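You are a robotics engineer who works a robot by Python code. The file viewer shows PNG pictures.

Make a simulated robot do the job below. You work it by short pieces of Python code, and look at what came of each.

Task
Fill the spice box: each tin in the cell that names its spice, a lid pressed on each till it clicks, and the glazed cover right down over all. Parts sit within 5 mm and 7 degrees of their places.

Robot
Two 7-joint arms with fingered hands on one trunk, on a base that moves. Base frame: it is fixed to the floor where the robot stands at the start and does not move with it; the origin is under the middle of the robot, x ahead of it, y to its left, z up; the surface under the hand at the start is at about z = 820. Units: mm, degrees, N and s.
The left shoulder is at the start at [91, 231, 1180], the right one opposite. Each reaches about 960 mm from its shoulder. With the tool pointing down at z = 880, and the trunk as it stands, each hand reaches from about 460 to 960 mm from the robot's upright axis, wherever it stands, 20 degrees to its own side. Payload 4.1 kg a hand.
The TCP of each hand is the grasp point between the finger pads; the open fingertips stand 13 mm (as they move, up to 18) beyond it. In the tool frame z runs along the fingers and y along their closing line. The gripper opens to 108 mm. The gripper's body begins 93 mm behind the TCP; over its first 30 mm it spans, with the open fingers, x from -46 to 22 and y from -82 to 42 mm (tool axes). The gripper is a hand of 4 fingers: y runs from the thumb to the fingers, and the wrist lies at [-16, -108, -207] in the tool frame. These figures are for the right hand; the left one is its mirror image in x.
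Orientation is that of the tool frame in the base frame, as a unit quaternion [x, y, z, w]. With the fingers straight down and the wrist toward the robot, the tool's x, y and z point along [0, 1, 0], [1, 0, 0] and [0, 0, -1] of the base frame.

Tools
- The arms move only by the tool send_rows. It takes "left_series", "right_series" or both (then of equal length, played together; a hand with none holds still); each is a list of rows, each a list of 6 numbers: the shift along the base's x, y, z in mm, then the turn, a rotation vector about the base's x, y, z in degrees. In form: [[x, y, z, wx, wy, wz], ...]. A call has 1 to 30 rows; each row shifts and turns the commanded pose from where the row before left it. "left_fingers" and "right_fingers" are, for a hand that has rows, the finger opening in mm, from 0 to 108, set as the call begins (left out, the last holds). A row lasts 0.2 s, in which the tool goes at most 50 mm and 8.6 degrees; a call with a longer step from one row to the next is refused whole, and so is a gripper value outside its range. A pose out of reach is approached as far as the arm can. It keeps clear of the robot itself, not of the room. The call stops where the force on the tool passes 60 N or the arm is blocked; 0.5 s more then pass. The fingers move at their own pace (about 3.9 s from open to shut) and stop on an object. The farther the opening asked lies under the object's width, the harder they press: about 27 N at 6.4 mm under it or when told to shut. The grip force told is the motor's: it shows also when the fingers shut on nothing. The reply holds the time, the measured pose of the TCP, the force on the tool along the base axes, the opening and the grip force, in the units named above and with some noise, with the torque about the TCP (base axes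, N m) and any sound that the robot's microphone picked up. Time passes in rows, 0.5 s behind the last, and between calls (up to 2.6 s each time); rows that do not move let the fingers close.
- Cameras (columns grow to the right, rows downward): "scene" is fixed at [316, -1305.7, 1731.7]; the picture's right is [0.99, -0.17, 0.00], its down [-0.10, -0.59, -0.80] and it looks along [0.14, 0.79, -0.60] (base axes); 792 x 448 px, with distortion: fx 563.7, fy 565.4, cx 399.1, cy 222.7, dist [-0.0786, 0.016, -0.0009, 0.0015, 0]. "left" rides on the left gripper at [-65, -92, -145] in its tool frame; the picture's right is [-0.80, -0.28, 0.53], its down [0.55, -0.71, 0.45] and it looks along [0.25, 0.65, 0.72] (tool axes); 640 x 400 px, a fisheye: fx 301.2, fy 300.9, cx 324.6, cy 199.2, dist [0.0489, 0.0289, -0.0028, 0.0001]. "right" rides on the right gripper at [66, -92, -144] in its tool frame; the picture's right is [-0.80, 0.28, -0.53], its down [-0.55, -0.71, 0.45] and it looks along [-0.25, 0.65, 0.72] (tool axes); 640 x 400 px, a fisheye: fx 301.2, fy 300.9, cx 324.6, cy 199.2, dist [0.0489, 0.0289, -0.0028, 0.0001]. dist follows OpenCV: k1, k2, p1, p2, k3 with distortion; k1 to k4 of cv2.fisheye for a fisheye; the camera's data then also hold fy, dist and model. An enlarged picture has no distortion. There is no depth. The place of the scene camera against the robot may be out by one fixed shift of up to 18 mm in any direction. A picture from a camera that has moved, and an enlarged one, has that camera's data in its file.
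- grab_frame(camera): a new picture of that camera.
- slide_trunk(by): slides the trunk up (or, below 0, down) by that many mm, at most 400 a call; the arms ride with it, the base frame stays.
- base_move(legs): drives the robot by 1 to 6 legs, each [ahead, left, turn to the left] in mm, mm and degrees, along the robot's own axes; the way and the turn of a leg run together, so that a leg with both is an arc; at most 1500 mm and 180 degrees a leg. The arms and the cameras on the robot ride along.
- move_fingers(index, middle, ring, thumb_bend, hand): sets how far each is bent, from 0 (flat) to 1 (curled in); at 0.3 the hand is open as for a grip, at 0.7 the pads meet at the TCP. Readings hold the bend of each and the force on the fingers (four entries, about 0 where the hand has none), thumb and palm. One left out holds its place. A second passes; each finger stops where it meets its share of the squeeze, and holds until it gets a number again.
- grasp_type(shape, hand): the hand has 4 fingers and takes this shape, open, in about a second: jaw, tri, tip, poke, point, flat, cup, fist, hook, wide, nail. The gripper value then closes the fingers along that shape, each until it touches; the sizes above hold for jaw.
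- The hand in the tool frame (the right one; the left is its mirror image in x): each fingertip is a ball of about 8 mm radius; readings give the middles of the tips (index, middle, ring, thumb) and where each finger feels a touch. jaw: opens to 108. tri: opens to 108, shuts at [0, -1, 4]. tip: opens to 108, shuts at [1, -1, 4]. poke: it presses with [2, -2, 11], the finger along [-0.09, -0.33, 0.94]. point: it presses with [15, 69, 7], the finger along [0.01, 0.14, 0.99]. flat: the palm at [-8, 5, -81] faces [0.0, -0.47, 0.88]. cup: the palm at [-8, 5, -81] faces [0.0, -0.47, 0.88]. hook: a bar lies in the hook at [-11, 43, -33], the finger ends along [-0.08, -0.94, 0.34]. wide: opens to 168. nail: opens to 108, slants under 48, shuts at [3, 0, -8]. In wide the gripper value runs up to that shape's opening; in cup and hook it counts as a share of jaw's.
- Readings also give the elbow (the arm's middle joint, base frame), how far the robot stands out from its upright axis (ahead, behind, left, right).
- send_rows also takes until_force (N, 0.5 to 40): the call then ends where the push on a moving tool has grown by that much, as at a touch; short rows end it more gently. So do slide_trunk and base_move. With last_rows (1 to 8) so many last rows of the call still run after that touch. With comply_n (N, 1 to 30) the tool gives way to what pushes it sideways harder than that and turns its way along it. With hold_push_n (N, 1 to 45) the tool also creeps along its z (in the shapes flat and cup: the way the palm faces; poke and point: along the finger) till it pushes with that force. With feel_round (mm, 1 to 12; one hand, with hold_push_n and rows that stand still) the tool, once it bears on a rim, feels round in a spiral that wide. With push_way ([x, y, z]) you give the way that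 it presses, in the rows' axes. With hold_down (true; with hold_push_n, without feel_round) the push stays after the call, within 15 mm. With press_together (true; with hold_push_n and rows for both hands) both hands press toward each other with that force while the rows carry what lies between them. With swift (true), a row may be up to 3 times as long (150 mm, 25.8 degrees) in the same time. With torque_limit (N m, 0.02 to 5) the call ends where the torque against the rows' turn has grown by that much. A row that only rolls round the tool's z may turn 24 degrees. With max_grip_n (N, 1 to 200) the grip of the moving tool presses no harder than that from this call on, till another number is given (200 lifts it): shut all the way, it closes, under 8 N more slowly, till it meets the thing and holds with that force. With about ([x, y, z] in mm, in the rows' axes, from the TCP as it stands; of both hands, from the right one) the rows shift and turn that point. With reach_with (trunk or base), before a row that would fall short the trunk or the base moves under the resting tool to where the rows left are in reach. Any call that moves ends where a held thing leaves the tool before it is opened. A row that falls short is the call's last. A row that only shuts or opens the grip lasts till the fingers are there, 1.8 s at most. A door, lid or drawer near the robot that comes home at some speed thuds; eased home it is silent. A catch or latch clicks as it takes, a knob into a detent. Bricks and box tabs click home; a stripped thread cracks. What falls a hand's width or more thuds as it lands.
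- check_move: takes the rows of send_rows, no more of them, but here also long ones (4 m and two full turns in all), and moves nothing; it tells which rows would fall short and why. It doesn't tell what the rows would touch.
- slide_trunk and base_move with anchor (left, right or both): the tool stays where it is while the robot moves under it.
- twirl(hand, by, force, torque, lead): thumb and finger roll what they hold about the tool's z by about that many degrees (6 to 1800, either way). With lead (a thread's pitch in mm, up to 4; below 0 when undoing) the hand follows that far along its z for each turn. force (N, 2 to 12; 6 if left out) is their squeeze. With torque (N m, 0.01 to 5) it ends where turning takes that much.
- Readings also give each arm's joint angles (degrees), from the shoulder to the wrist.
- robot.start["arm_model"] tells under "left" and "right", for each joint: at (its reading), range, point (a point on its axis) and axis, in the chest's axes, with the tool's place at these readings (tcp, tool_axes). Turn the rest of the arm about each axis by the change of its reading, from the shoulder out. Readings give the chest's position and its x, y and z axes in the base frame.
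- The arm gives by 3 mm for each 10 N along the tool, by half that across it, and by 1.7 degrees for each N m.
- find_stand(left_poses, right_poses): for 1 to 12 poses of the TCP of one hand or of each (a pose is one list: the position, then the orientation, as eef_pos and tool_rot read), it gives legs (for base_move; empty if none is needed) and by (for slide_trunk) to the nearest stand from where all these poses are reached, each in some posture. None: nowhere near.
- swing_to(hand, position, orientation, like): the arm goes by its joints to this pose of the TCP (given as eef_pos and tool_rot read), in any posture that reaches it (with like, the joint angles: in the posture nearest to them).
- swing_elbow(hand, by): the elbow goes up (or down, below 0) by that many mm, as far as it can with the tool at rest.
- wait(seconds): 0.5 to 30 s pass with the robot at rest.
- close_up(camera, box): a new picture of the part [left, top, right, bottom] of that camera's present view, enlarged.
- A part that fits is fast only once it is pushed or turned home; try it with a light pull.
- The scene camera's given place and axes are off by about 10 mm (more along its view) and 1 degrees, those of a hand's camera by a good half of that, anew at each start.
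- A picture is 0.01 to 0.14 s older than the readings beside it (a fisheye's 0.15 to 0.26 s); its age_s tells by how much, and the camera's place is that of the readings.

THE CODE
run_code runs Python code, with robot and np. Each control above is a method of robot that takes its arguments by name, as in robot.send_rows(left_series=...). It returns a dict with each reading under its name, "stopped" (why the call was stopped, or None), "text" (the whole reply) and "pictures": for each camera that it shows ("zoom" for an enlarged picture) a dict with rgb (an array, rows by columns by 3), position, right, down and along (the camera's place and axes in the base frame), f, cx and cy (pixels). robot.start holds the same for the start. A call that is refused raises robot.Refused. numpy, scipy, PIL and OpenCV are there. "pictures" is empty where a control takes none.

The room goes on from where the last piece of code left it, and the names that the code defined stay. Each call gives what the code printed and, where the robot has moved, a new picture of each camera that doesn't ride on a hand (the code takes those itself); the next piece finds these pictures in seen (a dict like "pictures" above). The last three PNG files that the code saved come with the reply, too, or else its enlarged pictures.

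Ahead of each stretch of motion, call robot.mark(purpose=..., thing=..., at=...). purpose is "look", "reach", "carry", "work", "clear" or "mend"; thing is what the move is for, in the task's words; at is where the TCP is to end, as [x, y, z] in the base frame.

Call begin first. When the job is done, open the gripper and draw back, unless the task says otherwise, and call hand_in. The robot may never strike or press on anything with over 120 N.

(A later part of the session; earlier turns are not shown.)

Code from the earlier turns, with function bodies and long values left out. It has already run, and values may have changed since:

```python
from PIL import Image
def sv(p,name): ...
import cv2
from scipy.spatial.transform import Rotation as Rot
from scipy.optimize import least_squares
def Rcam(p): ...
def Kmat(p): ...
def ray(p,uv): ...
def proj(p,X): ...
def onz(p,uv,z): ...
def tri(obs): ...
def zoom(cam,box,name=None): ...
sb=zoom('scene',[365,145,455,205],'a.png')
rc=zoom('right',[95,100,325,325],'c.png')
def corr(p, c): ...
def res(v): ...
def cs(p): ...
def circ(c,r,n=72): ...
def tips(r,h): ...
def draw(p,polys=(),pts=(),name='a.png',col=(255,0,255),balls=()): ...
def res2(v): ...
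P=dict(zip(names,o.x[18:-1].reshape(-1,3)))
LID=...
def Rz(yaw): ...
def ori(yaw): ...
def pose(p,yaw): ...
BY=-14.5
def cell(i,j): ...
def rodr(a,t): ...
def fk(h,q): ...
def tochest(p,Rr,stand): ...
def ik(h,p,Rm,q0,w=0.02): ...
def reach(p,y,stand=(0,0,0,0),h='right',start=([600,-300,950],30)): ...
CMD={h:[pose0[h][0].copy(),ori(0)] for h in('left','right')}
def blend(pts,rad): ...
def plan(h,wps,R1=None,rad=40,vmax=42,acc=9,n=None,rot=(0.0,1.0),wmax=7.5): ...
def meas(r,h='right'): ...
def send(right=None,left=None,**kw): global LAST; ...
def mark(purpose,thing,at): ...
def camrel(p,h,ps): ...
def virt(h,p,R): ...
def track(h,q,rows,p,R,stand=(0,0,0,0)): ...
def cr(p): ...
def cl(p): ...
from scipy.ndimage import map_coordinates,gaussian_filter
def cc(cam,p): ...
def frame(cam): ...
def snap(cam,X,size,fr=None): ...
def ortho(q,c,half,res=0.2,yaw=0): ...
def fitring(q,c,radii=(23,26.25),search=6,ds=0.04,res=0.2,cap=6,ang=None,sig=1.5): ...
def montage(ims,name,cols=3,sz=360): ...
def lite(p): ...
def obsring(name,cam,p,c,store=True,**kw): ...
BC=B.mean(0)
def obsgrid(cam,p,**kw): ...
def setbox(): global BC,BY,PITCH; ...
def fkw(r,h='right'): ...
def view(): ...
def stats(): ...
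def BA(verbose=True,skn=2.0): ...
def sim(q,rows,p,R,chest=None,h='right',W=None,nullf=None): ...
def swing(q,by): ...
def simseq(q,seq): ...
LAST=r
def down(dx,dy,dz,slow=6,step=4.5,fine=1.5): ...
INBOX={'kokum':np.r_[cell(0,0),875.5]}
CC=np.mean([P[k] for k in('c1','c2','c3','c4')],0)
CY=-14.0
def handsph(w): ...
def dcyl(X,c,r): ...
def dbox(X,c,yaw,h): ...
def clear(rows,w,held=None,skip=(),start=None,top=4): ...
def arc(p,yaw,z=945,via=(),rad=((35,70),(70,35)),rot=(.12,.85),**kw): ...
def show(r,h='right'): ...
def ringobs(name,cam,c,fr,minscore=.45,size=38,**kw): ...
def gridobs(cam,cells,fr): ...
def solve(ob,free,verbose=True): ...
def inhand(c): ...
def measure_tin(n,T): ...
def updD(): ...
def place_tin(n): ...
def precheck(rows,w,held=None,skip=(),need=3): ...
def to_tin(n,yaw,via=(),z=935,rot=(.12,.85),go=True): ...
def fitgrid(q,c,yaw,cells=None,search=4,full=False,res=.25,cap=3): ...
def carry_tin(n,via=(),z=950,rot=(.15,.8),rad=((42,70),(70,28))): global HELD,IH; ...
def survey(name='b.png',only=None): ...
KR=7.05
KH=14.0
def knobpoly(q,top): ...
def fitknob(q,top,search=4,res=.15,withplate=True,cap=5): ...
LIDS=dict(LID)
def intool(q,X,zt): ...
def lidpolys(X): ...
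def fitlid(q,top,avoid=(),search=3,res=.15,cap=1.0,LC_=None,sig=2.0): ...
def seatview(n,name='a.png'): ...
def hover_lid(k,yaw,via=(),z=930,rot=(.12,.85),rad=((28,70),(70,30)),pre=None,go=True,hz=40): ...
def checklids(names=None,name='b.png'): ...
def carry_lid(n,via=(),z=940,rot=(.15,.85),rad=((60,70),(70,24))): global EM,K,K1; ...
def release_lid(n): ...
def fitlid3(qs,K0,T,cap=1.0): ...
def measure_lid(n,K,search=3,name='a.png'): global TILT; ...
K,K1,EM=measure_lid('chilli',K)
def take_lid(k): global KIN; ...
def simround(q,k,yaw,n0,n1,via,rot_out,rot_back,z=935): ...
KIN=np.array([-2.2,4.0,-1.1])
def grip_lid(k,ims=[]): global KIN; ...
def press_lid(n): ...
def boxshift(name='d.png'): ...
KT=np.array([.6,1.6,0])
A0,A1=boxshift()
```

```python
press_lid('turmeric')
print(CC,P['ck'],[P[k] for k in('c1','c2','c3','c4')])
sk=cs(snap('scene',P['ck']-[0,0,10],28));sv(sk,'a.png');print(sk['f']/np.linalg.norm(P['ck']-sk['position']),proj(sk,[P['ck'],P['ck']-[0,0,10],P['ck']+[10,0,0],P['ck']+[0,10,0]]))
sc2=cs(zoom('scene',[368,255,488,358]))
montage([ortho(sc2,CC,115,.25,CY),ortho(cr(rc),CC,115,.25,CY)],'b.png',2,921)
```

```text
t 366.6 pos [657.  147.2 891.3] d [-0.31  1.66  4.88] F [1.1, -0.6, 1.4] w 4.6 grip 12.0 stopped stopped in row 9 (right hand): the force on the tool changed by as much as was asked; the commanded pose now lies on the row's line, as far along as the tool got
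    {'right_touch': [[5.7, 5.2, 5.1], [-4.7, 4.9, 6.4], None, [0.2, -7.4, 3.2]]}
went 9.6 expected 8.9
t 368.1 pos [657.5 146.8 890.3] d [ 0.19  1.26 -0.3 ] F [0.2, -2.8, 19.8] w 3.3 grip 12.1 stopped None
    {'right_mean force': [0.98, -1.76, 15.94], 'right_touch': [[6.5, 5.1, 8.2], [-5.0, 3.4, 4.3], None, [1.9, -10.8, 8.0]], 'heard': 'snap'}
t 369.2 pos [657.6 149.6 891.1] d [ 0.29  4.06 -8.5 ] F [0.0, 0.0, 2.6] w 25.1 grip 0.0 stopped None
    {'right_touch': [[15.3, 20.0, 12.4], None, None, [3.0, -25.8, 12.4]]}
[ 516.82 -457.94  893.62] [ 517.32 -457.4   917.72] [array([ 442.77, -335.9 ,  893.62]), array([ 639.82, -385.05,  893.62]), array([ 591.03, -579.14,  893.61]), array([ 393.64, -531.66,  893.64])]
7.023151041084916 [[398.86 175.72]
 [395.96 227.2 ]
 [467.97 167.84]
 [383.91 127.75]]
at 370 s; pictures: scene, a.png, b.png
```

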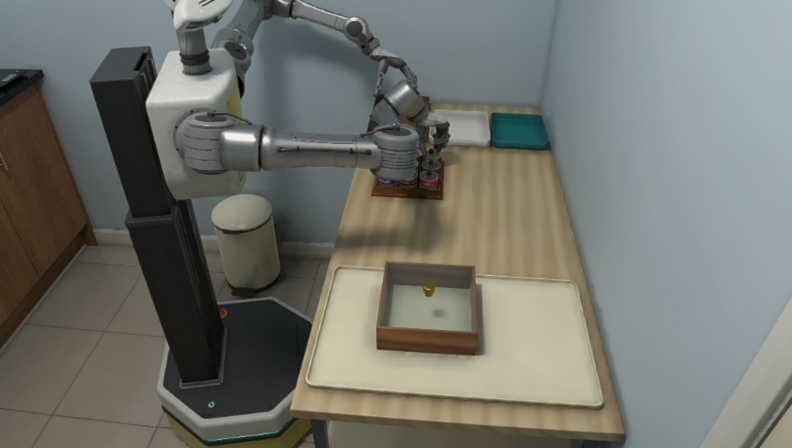

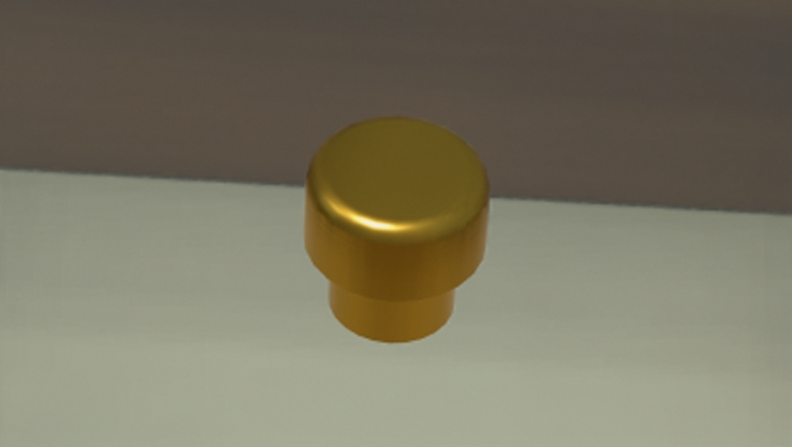

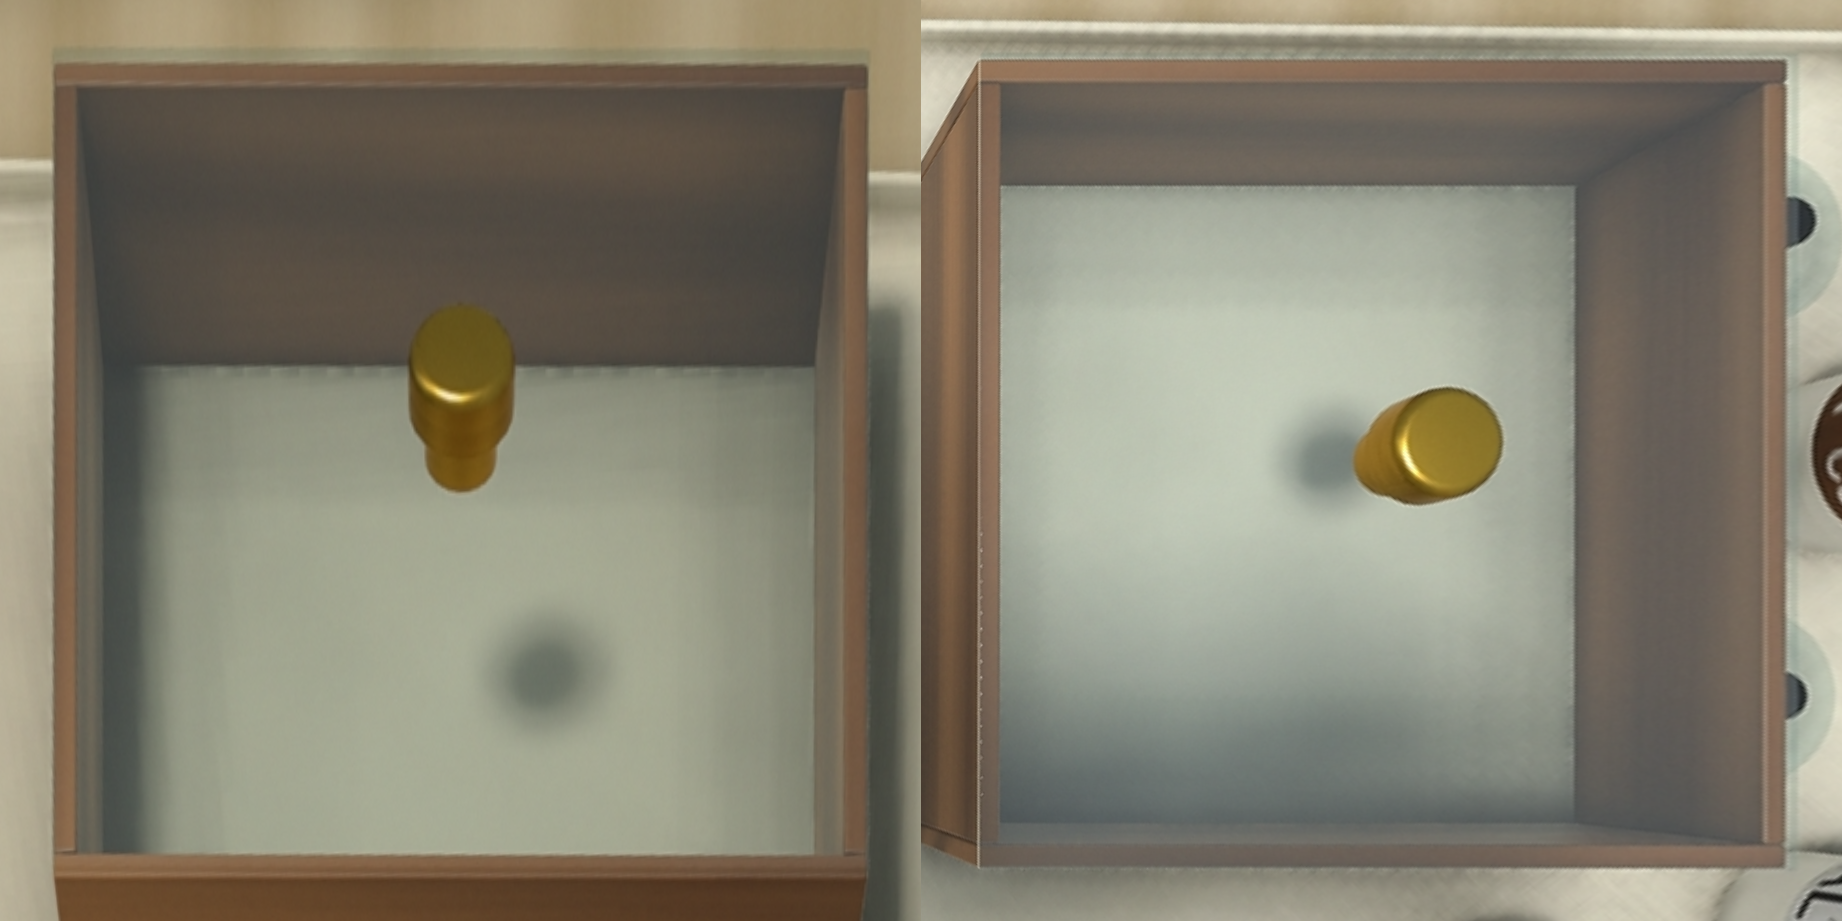

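```python
CK=np.array([517.0,-457.8,917.7]);YC=40;D=np.array([-1.0,2.0,.8])
tg=np.r_[CK[:2]-ori(YC).apply([0,.5,0])[:2],942]-D
rows=arc(tg,YC,z=962,via=[(600,-200)],rad=((50,70),(70,19)))
precheck(np.r_[rows,[[0,0,-28.5,0,0,0]]],42,skip=('coverknob','turmeric','on_turmeric'),need=1)
mark('reach','glazed cover',np.r_[tg[:2],913.5]);r=send(rows,right_fingers=42);view()
checklids(list(INBOX))
def fitck(q,top,**kw):
    global KR,KH
    KR,KH=13.0,12.8
    try:
        q=dict(q);f=q['rgb'].astype(float);g=np.clip(255*(f[...,2]+3)/(f[...,0]+3),0,255).astype(np.uint8);q['rgb']=np.dstack([g,g,g]);return fitknob(q,top,**kw)
    finally: KR,KH=7.05,14.0
q=cr(snap('right',CK-[0,0,8],32));X,a,im=fitck(q,CK,search=6);X2,a2,im2=fitck(sk,CK)
print(X-CK,a,X2-CK,a2,tri([(q,proj(q,X)[0]),(sk,proj(sk,X2)[0])]));kt=intool(q,X,meas(r)[0][2]-CK[2]);print(kt)
montage([im,im2,frame('right')['rgb']],'a.png',3,600)
```

```text
22 rows; every row is in reach ; clear [(7.4, 'cover'), (13.3, 'mustard'), (15.1, 'cardamom'), (21.9, 'salt')] ; elbow z 1123; margin 14 j4 [ 65. 105. -82. 119. 110. -32. -21.]
t 375.0 pos [ 518.2 -459.2  941.5] d [0.58 0.92 0.3 ] F [0.5, -0.3, -0.2] w 41.5 grip 0.1 stopped None
lid on kokum knob minus rim [ 0.04  0.06 16.35] miss 0.0 tin in cell [0.67 1.04]
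lid on cumin knob minus rim [ 0.    0.28 16.22] miss 0.0 tin in cell [0.12 0.07]
lid on chilli knob minus rim [-0.04  0.1  16.55] miss 0.0 tin in cell [-0.81 -1.82]
lid on dal knob minus rim [ 0.02 -0.14 16.47] miss 0.0 tin in cell [ 0.13 -0.73]
lid on salt knob minus rim [ 0.03  0.08 16.49] miss 0.0 tin in cell [-0.75  1.32]
lid on mustard knob minus rim [-0.01  0.02 16.37] miss 0.0 tin in cell [ 2.93 -1.5 ]
lid on rose knob minus rim [ 0.1  -0.07 16.29] miss 0.0 tin in cell [1.32 2.61]
lid on cardamom knob minus rim [ 0.05 -0.16 16.32] miss 0.1 tin in cell [0.79 0.33]
lid on turmeric knob minus rim [-0.02 -0.03 16.32] miss 0.0 tin in cell [1.34 0.88]
[0.68 0.82 0.  ] 1.3619052724839213 [0.23 0.68 0.  ] 1.0707635344253852 (array([ 517.39, -457.06,  917.81]), array([0.2, 0.2]))
[ 1.2   1.11 23.8 ]
at 375 s; pictures: scene, b.png, a.png
```

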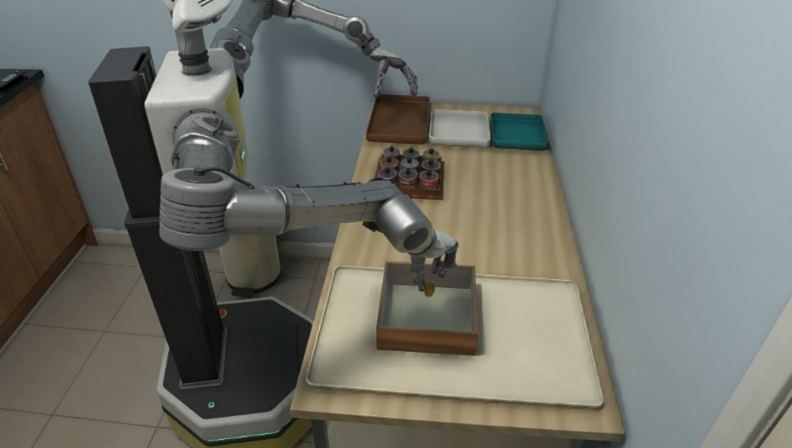

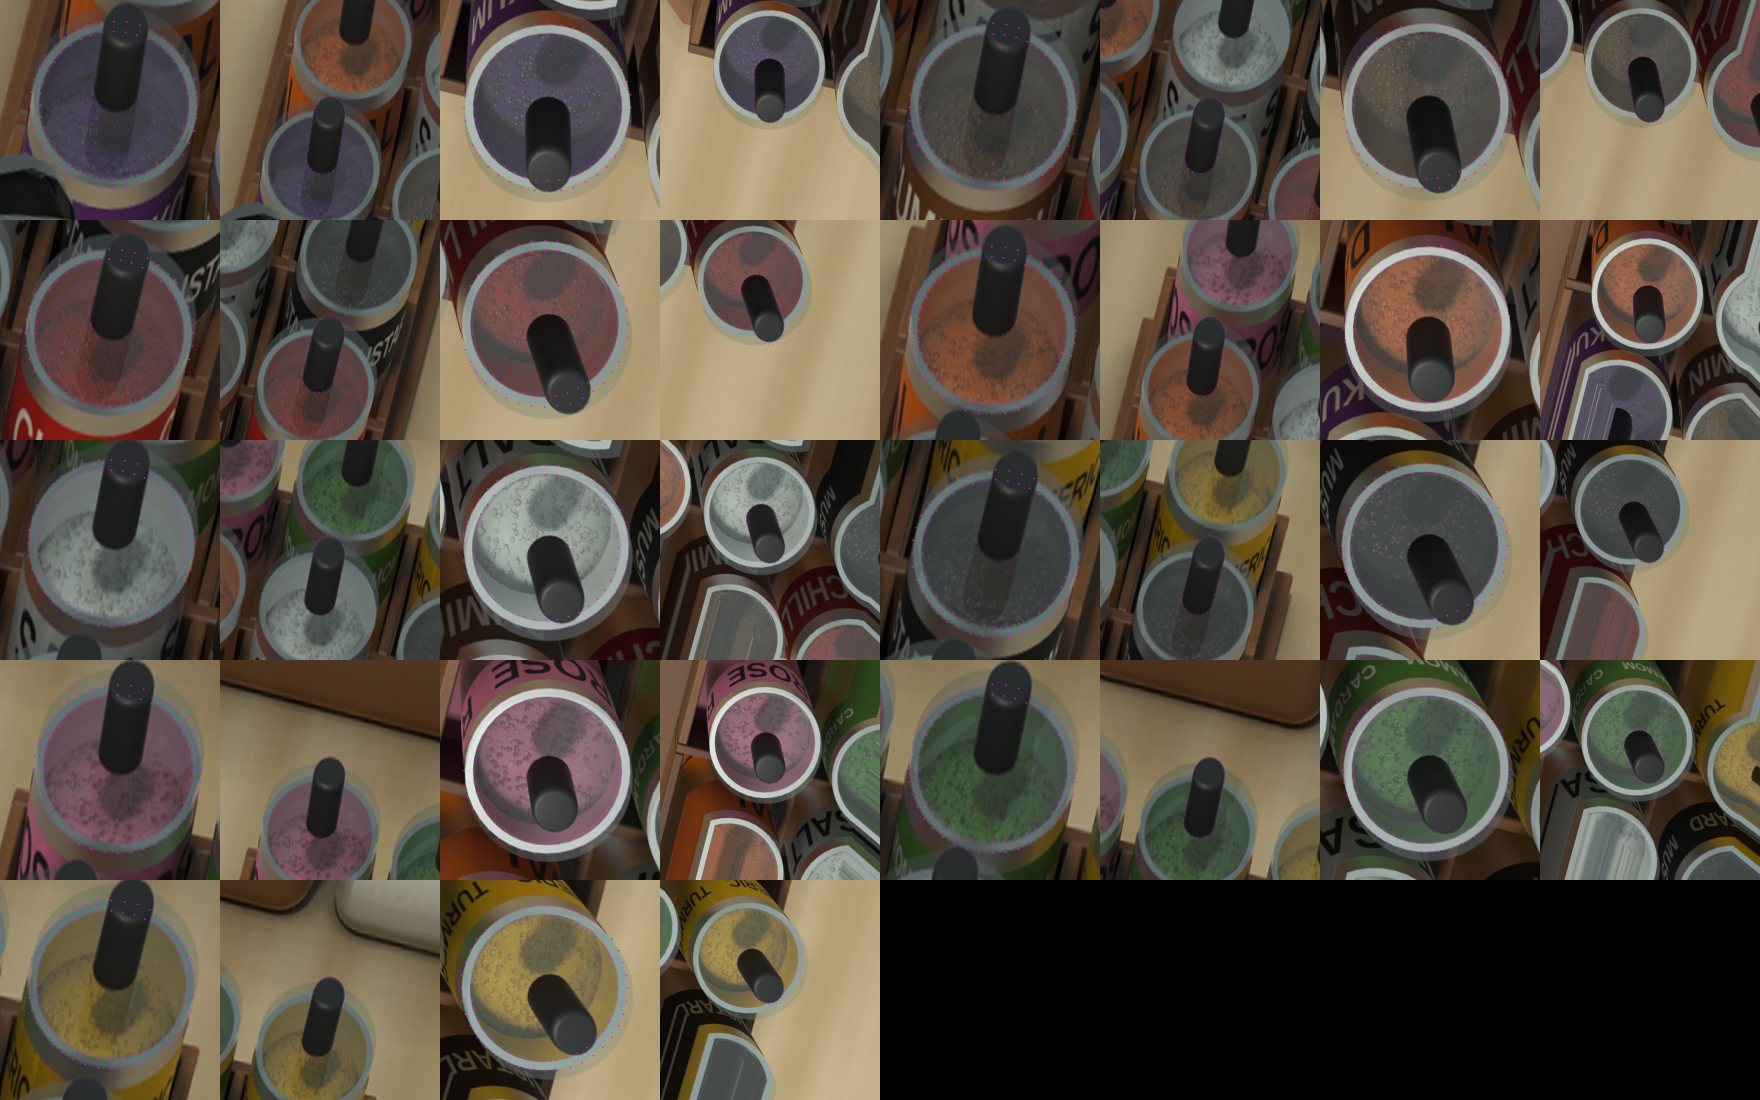

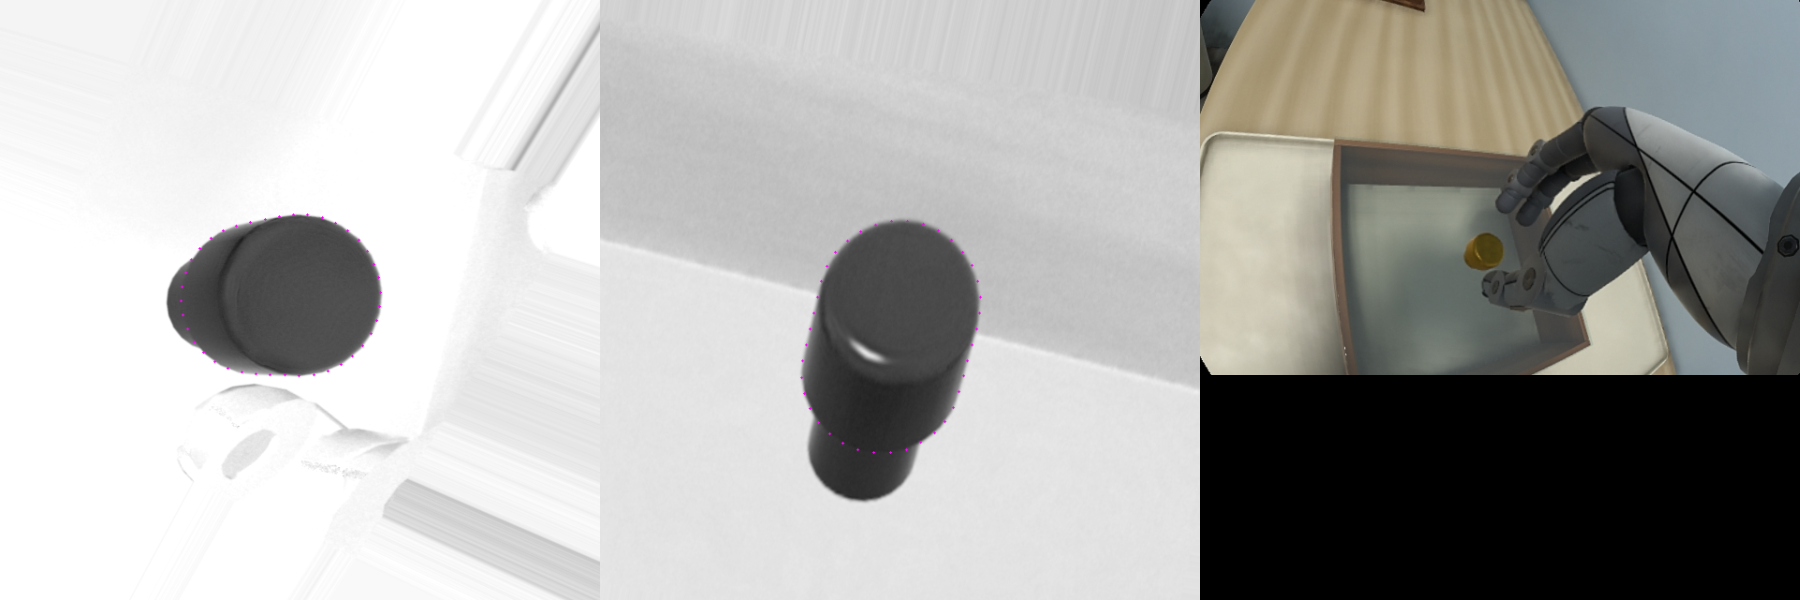

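```python
dv=CMD['right'][1].apply(np.r_[(kt-[0,.8,0])[:2],0])*.6
r=send(plan('right',[CMD['right'][0]+[dv[0],dv[1],-28.2]],acc=5))
q=cr(snap('right',CK-[0,0,8],32));X,a,im=fitck(q,CK,search=6);kt=intool(q,X,meas(r)[0][2]-CK[2]);print(kt,a)
assert np.linalg.norm(kt[:2])<3.5 and a>.5
r=send(np.zeros((1,6)),right_fingers=0,max_grip_n=22);print(r['right_fingertips'],r['right_finger forces'])
DIM=np.array([101.4,95.8,66.0]) # outer half, inner half, height of the wood
def cover_edges(cp,dim):
    o,i,h=dim;E=[];t=np.linspace(-.9,.9,25)
    for n in([1,0],[-1,0],[0,1],[0,-1]):
        n=np.array(n+[0.]);u=np.array([-n[1],n[0],0]);out=cp@n>101.4
        for a,z in((o,h),(i,h),(o,0) if out else (i,0)):
            E.append(np.c_[n*a+np.outer(t*a,u)+[0,0,z],np.tile(u,(len(t),1))])
    return np.concatenate(E)
def edge_search(q,X,U,rad_mm,thr=1.0):
    if '_f' not in q: q['_f']=gaussian_filter(np.sqrt(q['rgb'].astype(float))*16,(.8,.8,0))
    f=q['_f'];a=proj(q,X);T=proj(q,X+U)-a;T/=np.linalg.norm(T,axis=1)[:,None];N=np.c_[-T[:,1],T[:,0]]
    d=X-q['position'];w=np.cross(d,U);w/=np.linalg.norm(w,axis=1)[:,None];ppm=np.abs(((proj(q,X+w)-a)*N).sum(1))
    s=np.arange(-rad_mm,rad_mm+.01,.1);g=0
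    for k in np.linspace(-4,4,5):
        for sg in(-1,1):
            c=a[:,None]+N[:,None]*(s[None]*ppm[:,None]+sg)[...,None]+k*T[:,None]
            g=g+sg*np.array([map_coordinates(f[...,j],[c[...,1],c[...,0]],order=1,mode='nearest') for j in range(3)])
    g=np.linalg.norm(g,axis=0)/10;j=(np.minimum(g,8)+.01*g).__mul__(np.exp(-.5*(s/rad_mm)**2*2)).argmax(1);H,W=f.shape[:2]
    ok=(g[np.arange(len(j)),j]>thr)&(a[:,0]>5)&(a[:,0]<W-5)&(a[:,1]>5)&(a[:,1]<H-5)&(j>0)&(j<len(s)-1)
    return a+N*(s[j]*ppm)[:,None],N,ppm,ok
def covR(v): return Rot.from_rotvec([v[3],v[4],0],degrees=True)*Rz(v[5])
def fitcover(qs,v0,freedim=False,rads=(4,3,2,1.5,1.2),prior=None):
    v=np.r_[v0,DIM]
    for rad in rads:
        M=[]
        for q in qs:
            R=covR(v);cp=R.inv().apply(q['position']-v[:3]);E=cover_edges(cp,v[6:]);M.append((q,cp)+edge_search(q,v[:3]+R.apply(E[:,:3]),R.apply(E[:,3:]),rad))
        def f(w):
            R=covR(w);out=[(w[6:]-DIM)*(.05 if freedim else 100),(w[:6]-v0)*(np.ones(6)*.02 if prior is None else prior)]
            for q,cp,b,N,ppm,ok in M: out.append((((proj(q,w[:3]+R.apply(cover_edges(cp,w[6:])[:,:3]))-b)*N).sum(1)/ppm)[ok])
            return np.concatenate(out)
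        def rho(z):
            r_=np.array([np.log1p(z),1/(1+z),-1/(1+z)**2]);r_[:,:9]=np.array([z[:9],np.ones(9),np.zeros(9)]);return r_
        o=least_squares(f,v,loss=rho,f_scale=max(.3,rad/5));v=o.x
    print('cover',v,'inliers',(np.abs(o.fun[9:])<.4).sum(),'of',len(o.fun)-9);return v
def drawcover(q,v):
    im=q['rgb'].copy();R=covR(v);E=cover_edges(R.inv().apply(q['position']-v[:3]),v[6:])
    for a in proj(q,v[:3]+R.apply(E[:,:3])):
        if np.abs(a).max()<5000: cv2.circle(im,(int(round(a[0])),int(round(a[1]))),1,(0,255,255),-1)
    return im
V0=fitcover([sc2,cr(rc)],np.array([517,-457.5,825.5,0,0,-14.]),freedim=True,rads=(2,1.5,1.2,1))
DIM=V0[6:].copy()
qc=[cr(zoom('right',b)) for b in([60,90,300,260],[70,240,300,400],[250,90,500,400])];qs_=cs(zoom('scene',[368,255,488,358]))
V1=fitcover(qc,V0[:6]);V2=fitcover([qs_],V0[:6],prior=np.array([.02,.02,5,.1,.1,.02]))
montage([drawcover(q_,V1) for q_ in qc],'a.png',3,640);montage([drawcover(sc2,V0),drawcover(cr(rc),V0)],'b.png',2,800);Image.fromarray(drawcover(qs_,V2)).save('c.png')
```

```text
t 376.3 pos [ 516.6 -456.1  912.8] d [-0.7   3.35 -0.2 ] F [0.8, 0.0, -0.1] w 41.5 grip 0.1 stopped None
[-0.27 -1.03 -4.9 ] 0.9737797555815962
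t 378.2 pos [ 516.3 -456.5  913. ] d [-1.    2.95  0.  ] F [-0.3, -0.2, -0.3] w 18.2 grip 15.5 stopped None
    {'right_mean force': [-0.13, -0.02, 0.03], 'right_touch': [[6.3, 10.9, 5.3], [-8.1, 11.1, 4.3], None, [-2.0, -12.3, 2.9]]}
[[8.4, 14.6, 4.3], [-10.2, 15.5, 4.2], [-27.4, -8.1, -65.7], [-0.9, -18.1, 2.8]] [6.3, 6.7, 0.0, 0.0, 13.3, 0.1]
cover [ 516.86 -458.26  826.09    0.15    0.17  -13.99  101.47   95.88   65.95] inliers 574 of 580
cover [ 516.94 -457.04  825.32    0.03    0.09  -13.91  101.47   95.88   65.95] inliers 295 of 310
cover [ 516.67 -458.69  826.12    0.14    0.08  -14.04  101.47   95.88   65.95] inliers 256 of 283
at 378 s; pictures: scene, a.png, b.png, c.png
```

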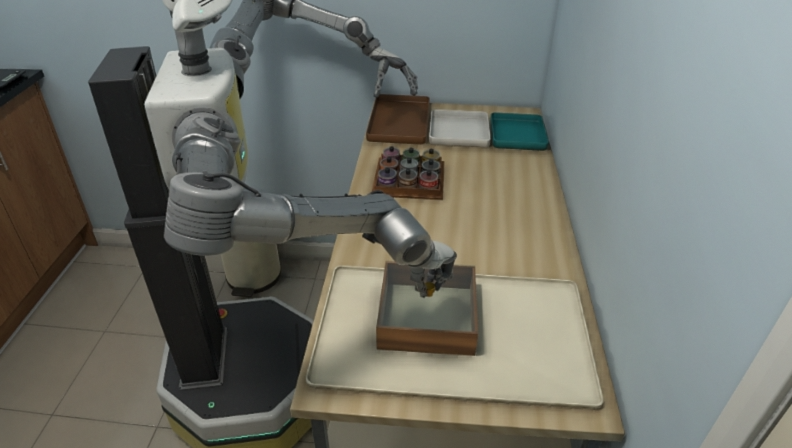

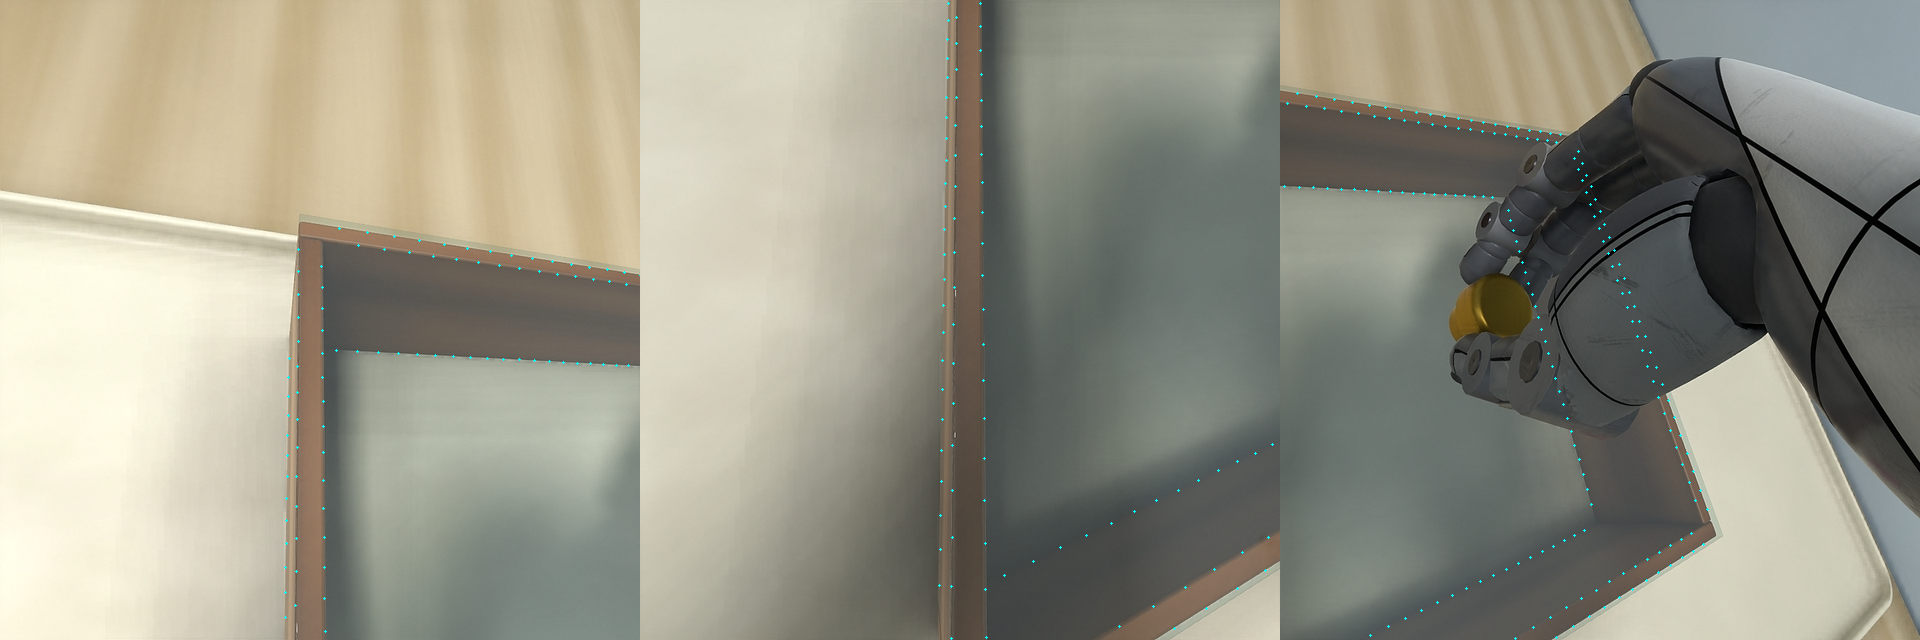

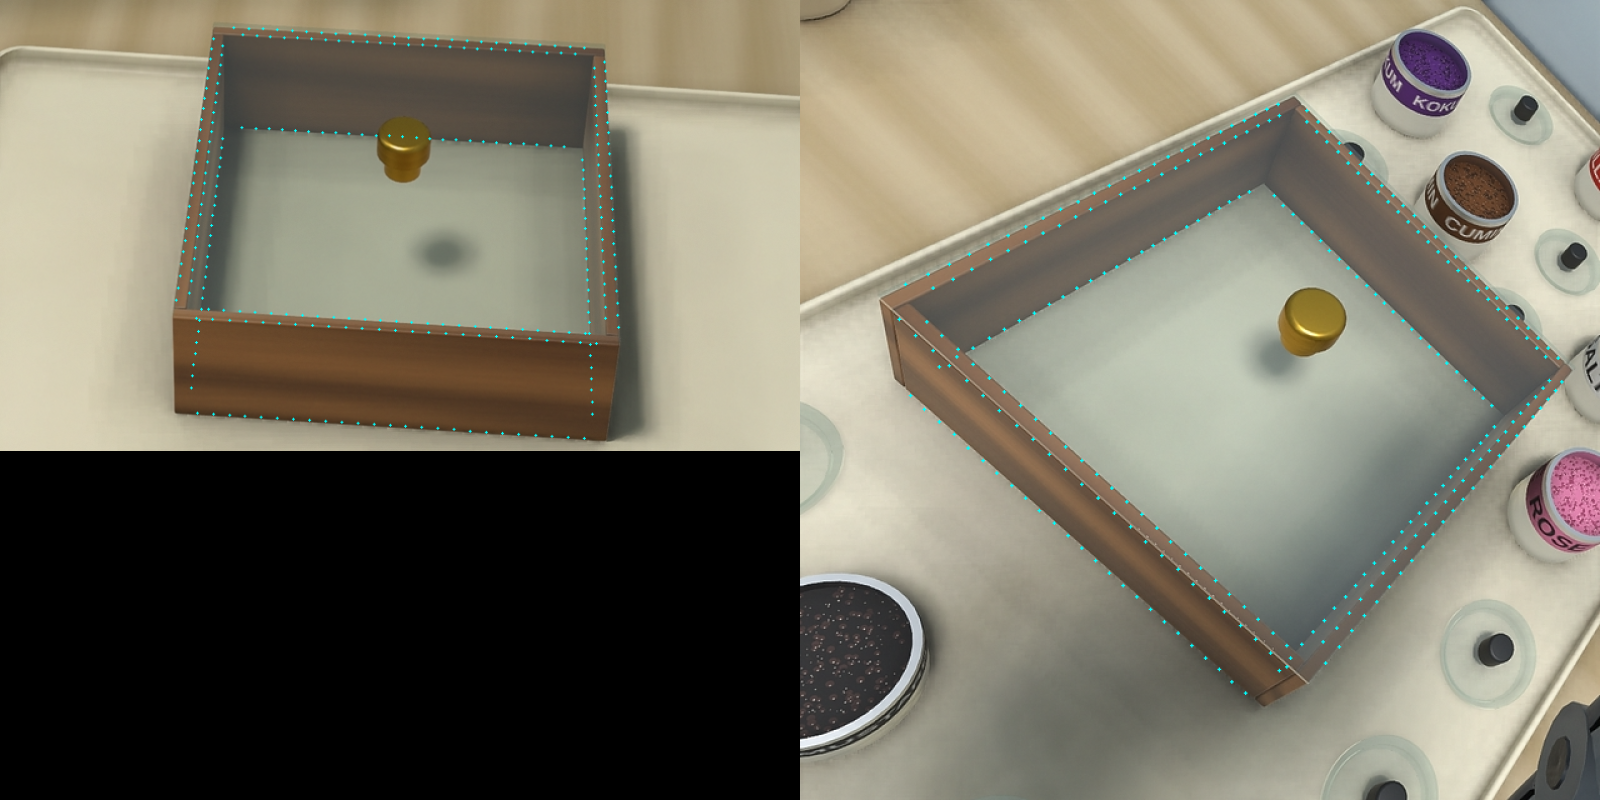

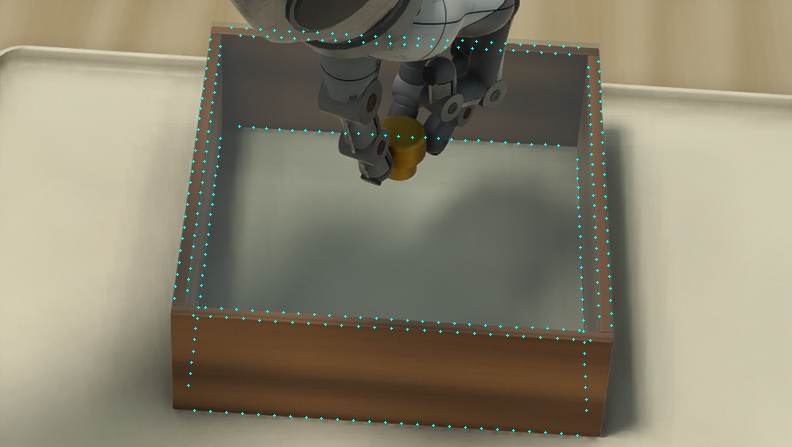

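```python
mark('carry','glazed cover',np.r_[BC[:2],918.5])
C0=CMD['right'][0].copy()
r=send(plan('right',[C0+[0,0,22]],acc=3));print(r['right_fingertips'],r['right_finger forces'])
qc=[cr(zoom('right',b)) for b in([60,90,300,260],[70,240,300,400],[250,90,500,400])];qs_=cs(zoom('scene',[368,245,488,352]))
V3=fitcover(qc,V1[:6]+[0,0,21,0,0,0],rads=(6,4,3,2,1.5,1.2));V4=fitcover([qs_],V3[:6])
montage([drawcover(q_,V3) for q_ in qc],'a.png',3,640);Image.fromarray(drawcover(qs_,V4)).save('c.png')
```

```text
t 379.7 pos [ 516.1 -456.5  933.8] d [-1.2   2.95 -1.2 ] F [-0.1, 0.3, -3.6] w 16.7 grip 22.1 stopped None
    {'right_touch': [[7.5, 11.0, 3.9], [-6.8, 12.0, 5.6], None, [-0.6, -12.1, 2.7]]}
[[9.5, 13.6, 4.2], [-9.2, 16.8, 4.5], [-27.1, -4.0, -71.1], [0.3, -16.9, 2.7]] [10.3, 12.4, 0.0, 0.1, 19.9, 0.1]
cover [ 514.78 -457.69  848.29    0.25    0.74  -13.65  101.47   95.88   65.95] inliers 305 of 318
cover [ 513.8  -461.54  850.23   -0.43    0.93  -13.95  101.47   95.88   65.95] inliers 265 of 277
at 380 s; pictures: scene, a.png, c.png
```

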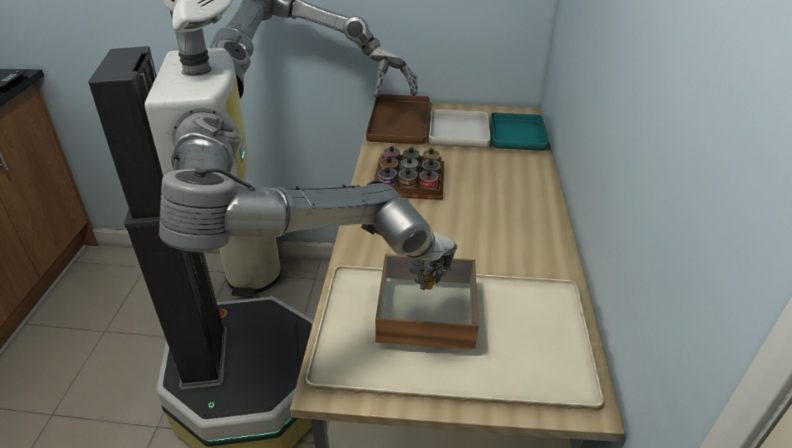

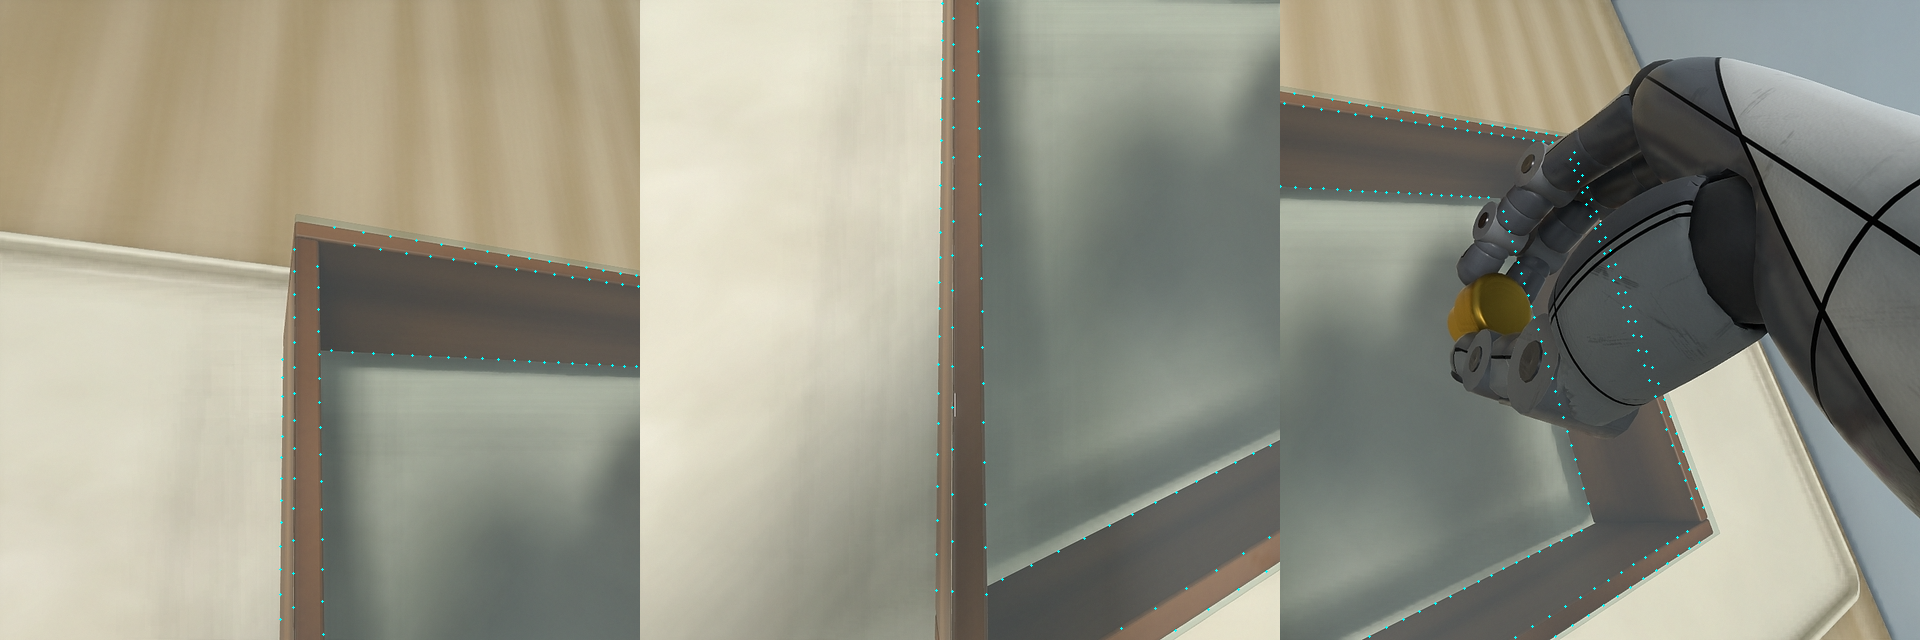

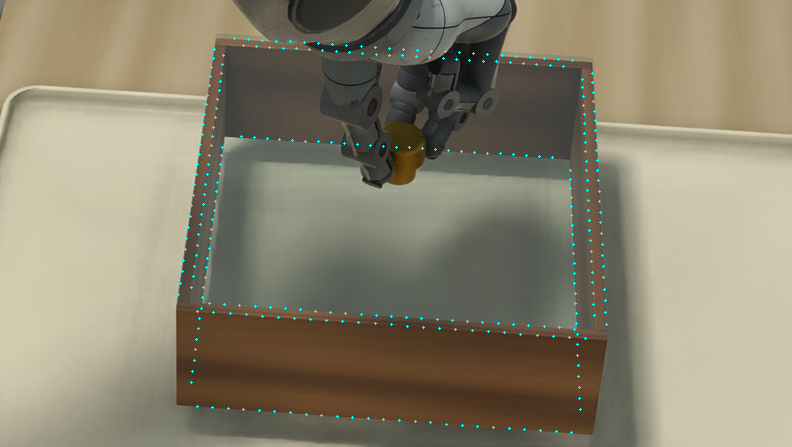

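```python
Rc=Rz(BY)*covR([0,0,0,0.05,.75,-13.8]).inv();c,R_=CMD['right']
rel=Rc.apply(np.array([514.6,-458.2,847.5])-(c+[-.9,2.2,0]));print(rel)
DBc=np.array([-1.2,2.2,0])
tg=np.r_[BC[:2],886]-rel-DBc
rows=plan('right',[[535,-420,985],[600,-230,1000],np.r_[tg[:2],1000],tg],Rc*R_,rad=[(60,90),150,(45,22)],vmax=32,acc=5,rot=(.1,.8))
precheck(rows,26,skip=('cover','coverknob'))
# cover's lower edge against lids and knobs
p=c.copy();dm=[]
E=np.concatenate([cover_edges(np.array(s_)*500.,DIM) for s_ in([1,1,0],[-1,-1,0])]);E=E[E[:,2]==0,:3]
for x in rows:
    for k in range(4):
        p=p+x[:3]/4;X=p+DBc+rel+Rz(BY).apply(E);dm.append(min(min(dcyl(X,v+[0,0,3.3],27).min(),dcyl(X,v+[0,0,16.4],8).min()) for v in INBOX.values()))
print('edge clearance',min(dm),dm[-1]);assert min(dm)>8
r=send(rows);print(r['right_fingertips'],r['right_finger forces'])
Vg=np.r_[BC[:2],886,0,0,BY]
qc=[cr(zoom('right',b)) for b in([60,90,300,260],[70,240,300,400],[250,90,500,400])]
V5=fitcover(qc,Vg,rads=(6,4,3,2,1.5,1.2))
ql=cl(zoom('left',[430,150,640,400]));qs_=cs(zoom('scene',[360,110,465,205]))
montage([drawcover(q_,V5) for q_ in qc],'a.png',3,640);Image.fromarray(drawcover(ql,V5)).save('b.png');Image.fromarray(drawcover(qs_,V5)).save('c.png')
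```

```text
[ -0.66  -1.02 -87.52]
26 rows; every row is in reach ; clear [(71.5, 'on_salt'), (75.7, 'on_cardamom'), (77.8, 'on_mustard'), (78.3, 'on_cumin')] ; elbow z 1172; margin 15 j4 [ 86.  34. -77. 115.  54. -67.  67.]
edge clearance 9.69096399801092 9.69096399801092
t 386.2 pos [583.4 106.5 975. ] d [-0.35  2.36  1.48] F [-0.1, 0.1, -3.5] w 16.0 grip 22.2 stopped None
    {'right_touch': [[6.9, 10.8, 4.0], [-7.1, 11.7, 5.5], None, [-0.3, -11.9, 2.4]]}
[[9.5, 13.6, 4.2], [-9.2, 16.8, 4.5], [-27.1, -4.0, -71.1], [0.3, -16.9, 2.7]] [9.8, 12.2, 0.1, 0.0, 19.4, 0.0]
cover [583.61 104.56 887.01  -0.51  -0.01 -14.99 101.47  95.88  65.95] inliers 304 of 317
at 386 s; pictures: scene, a.png, b.png, c.png
```

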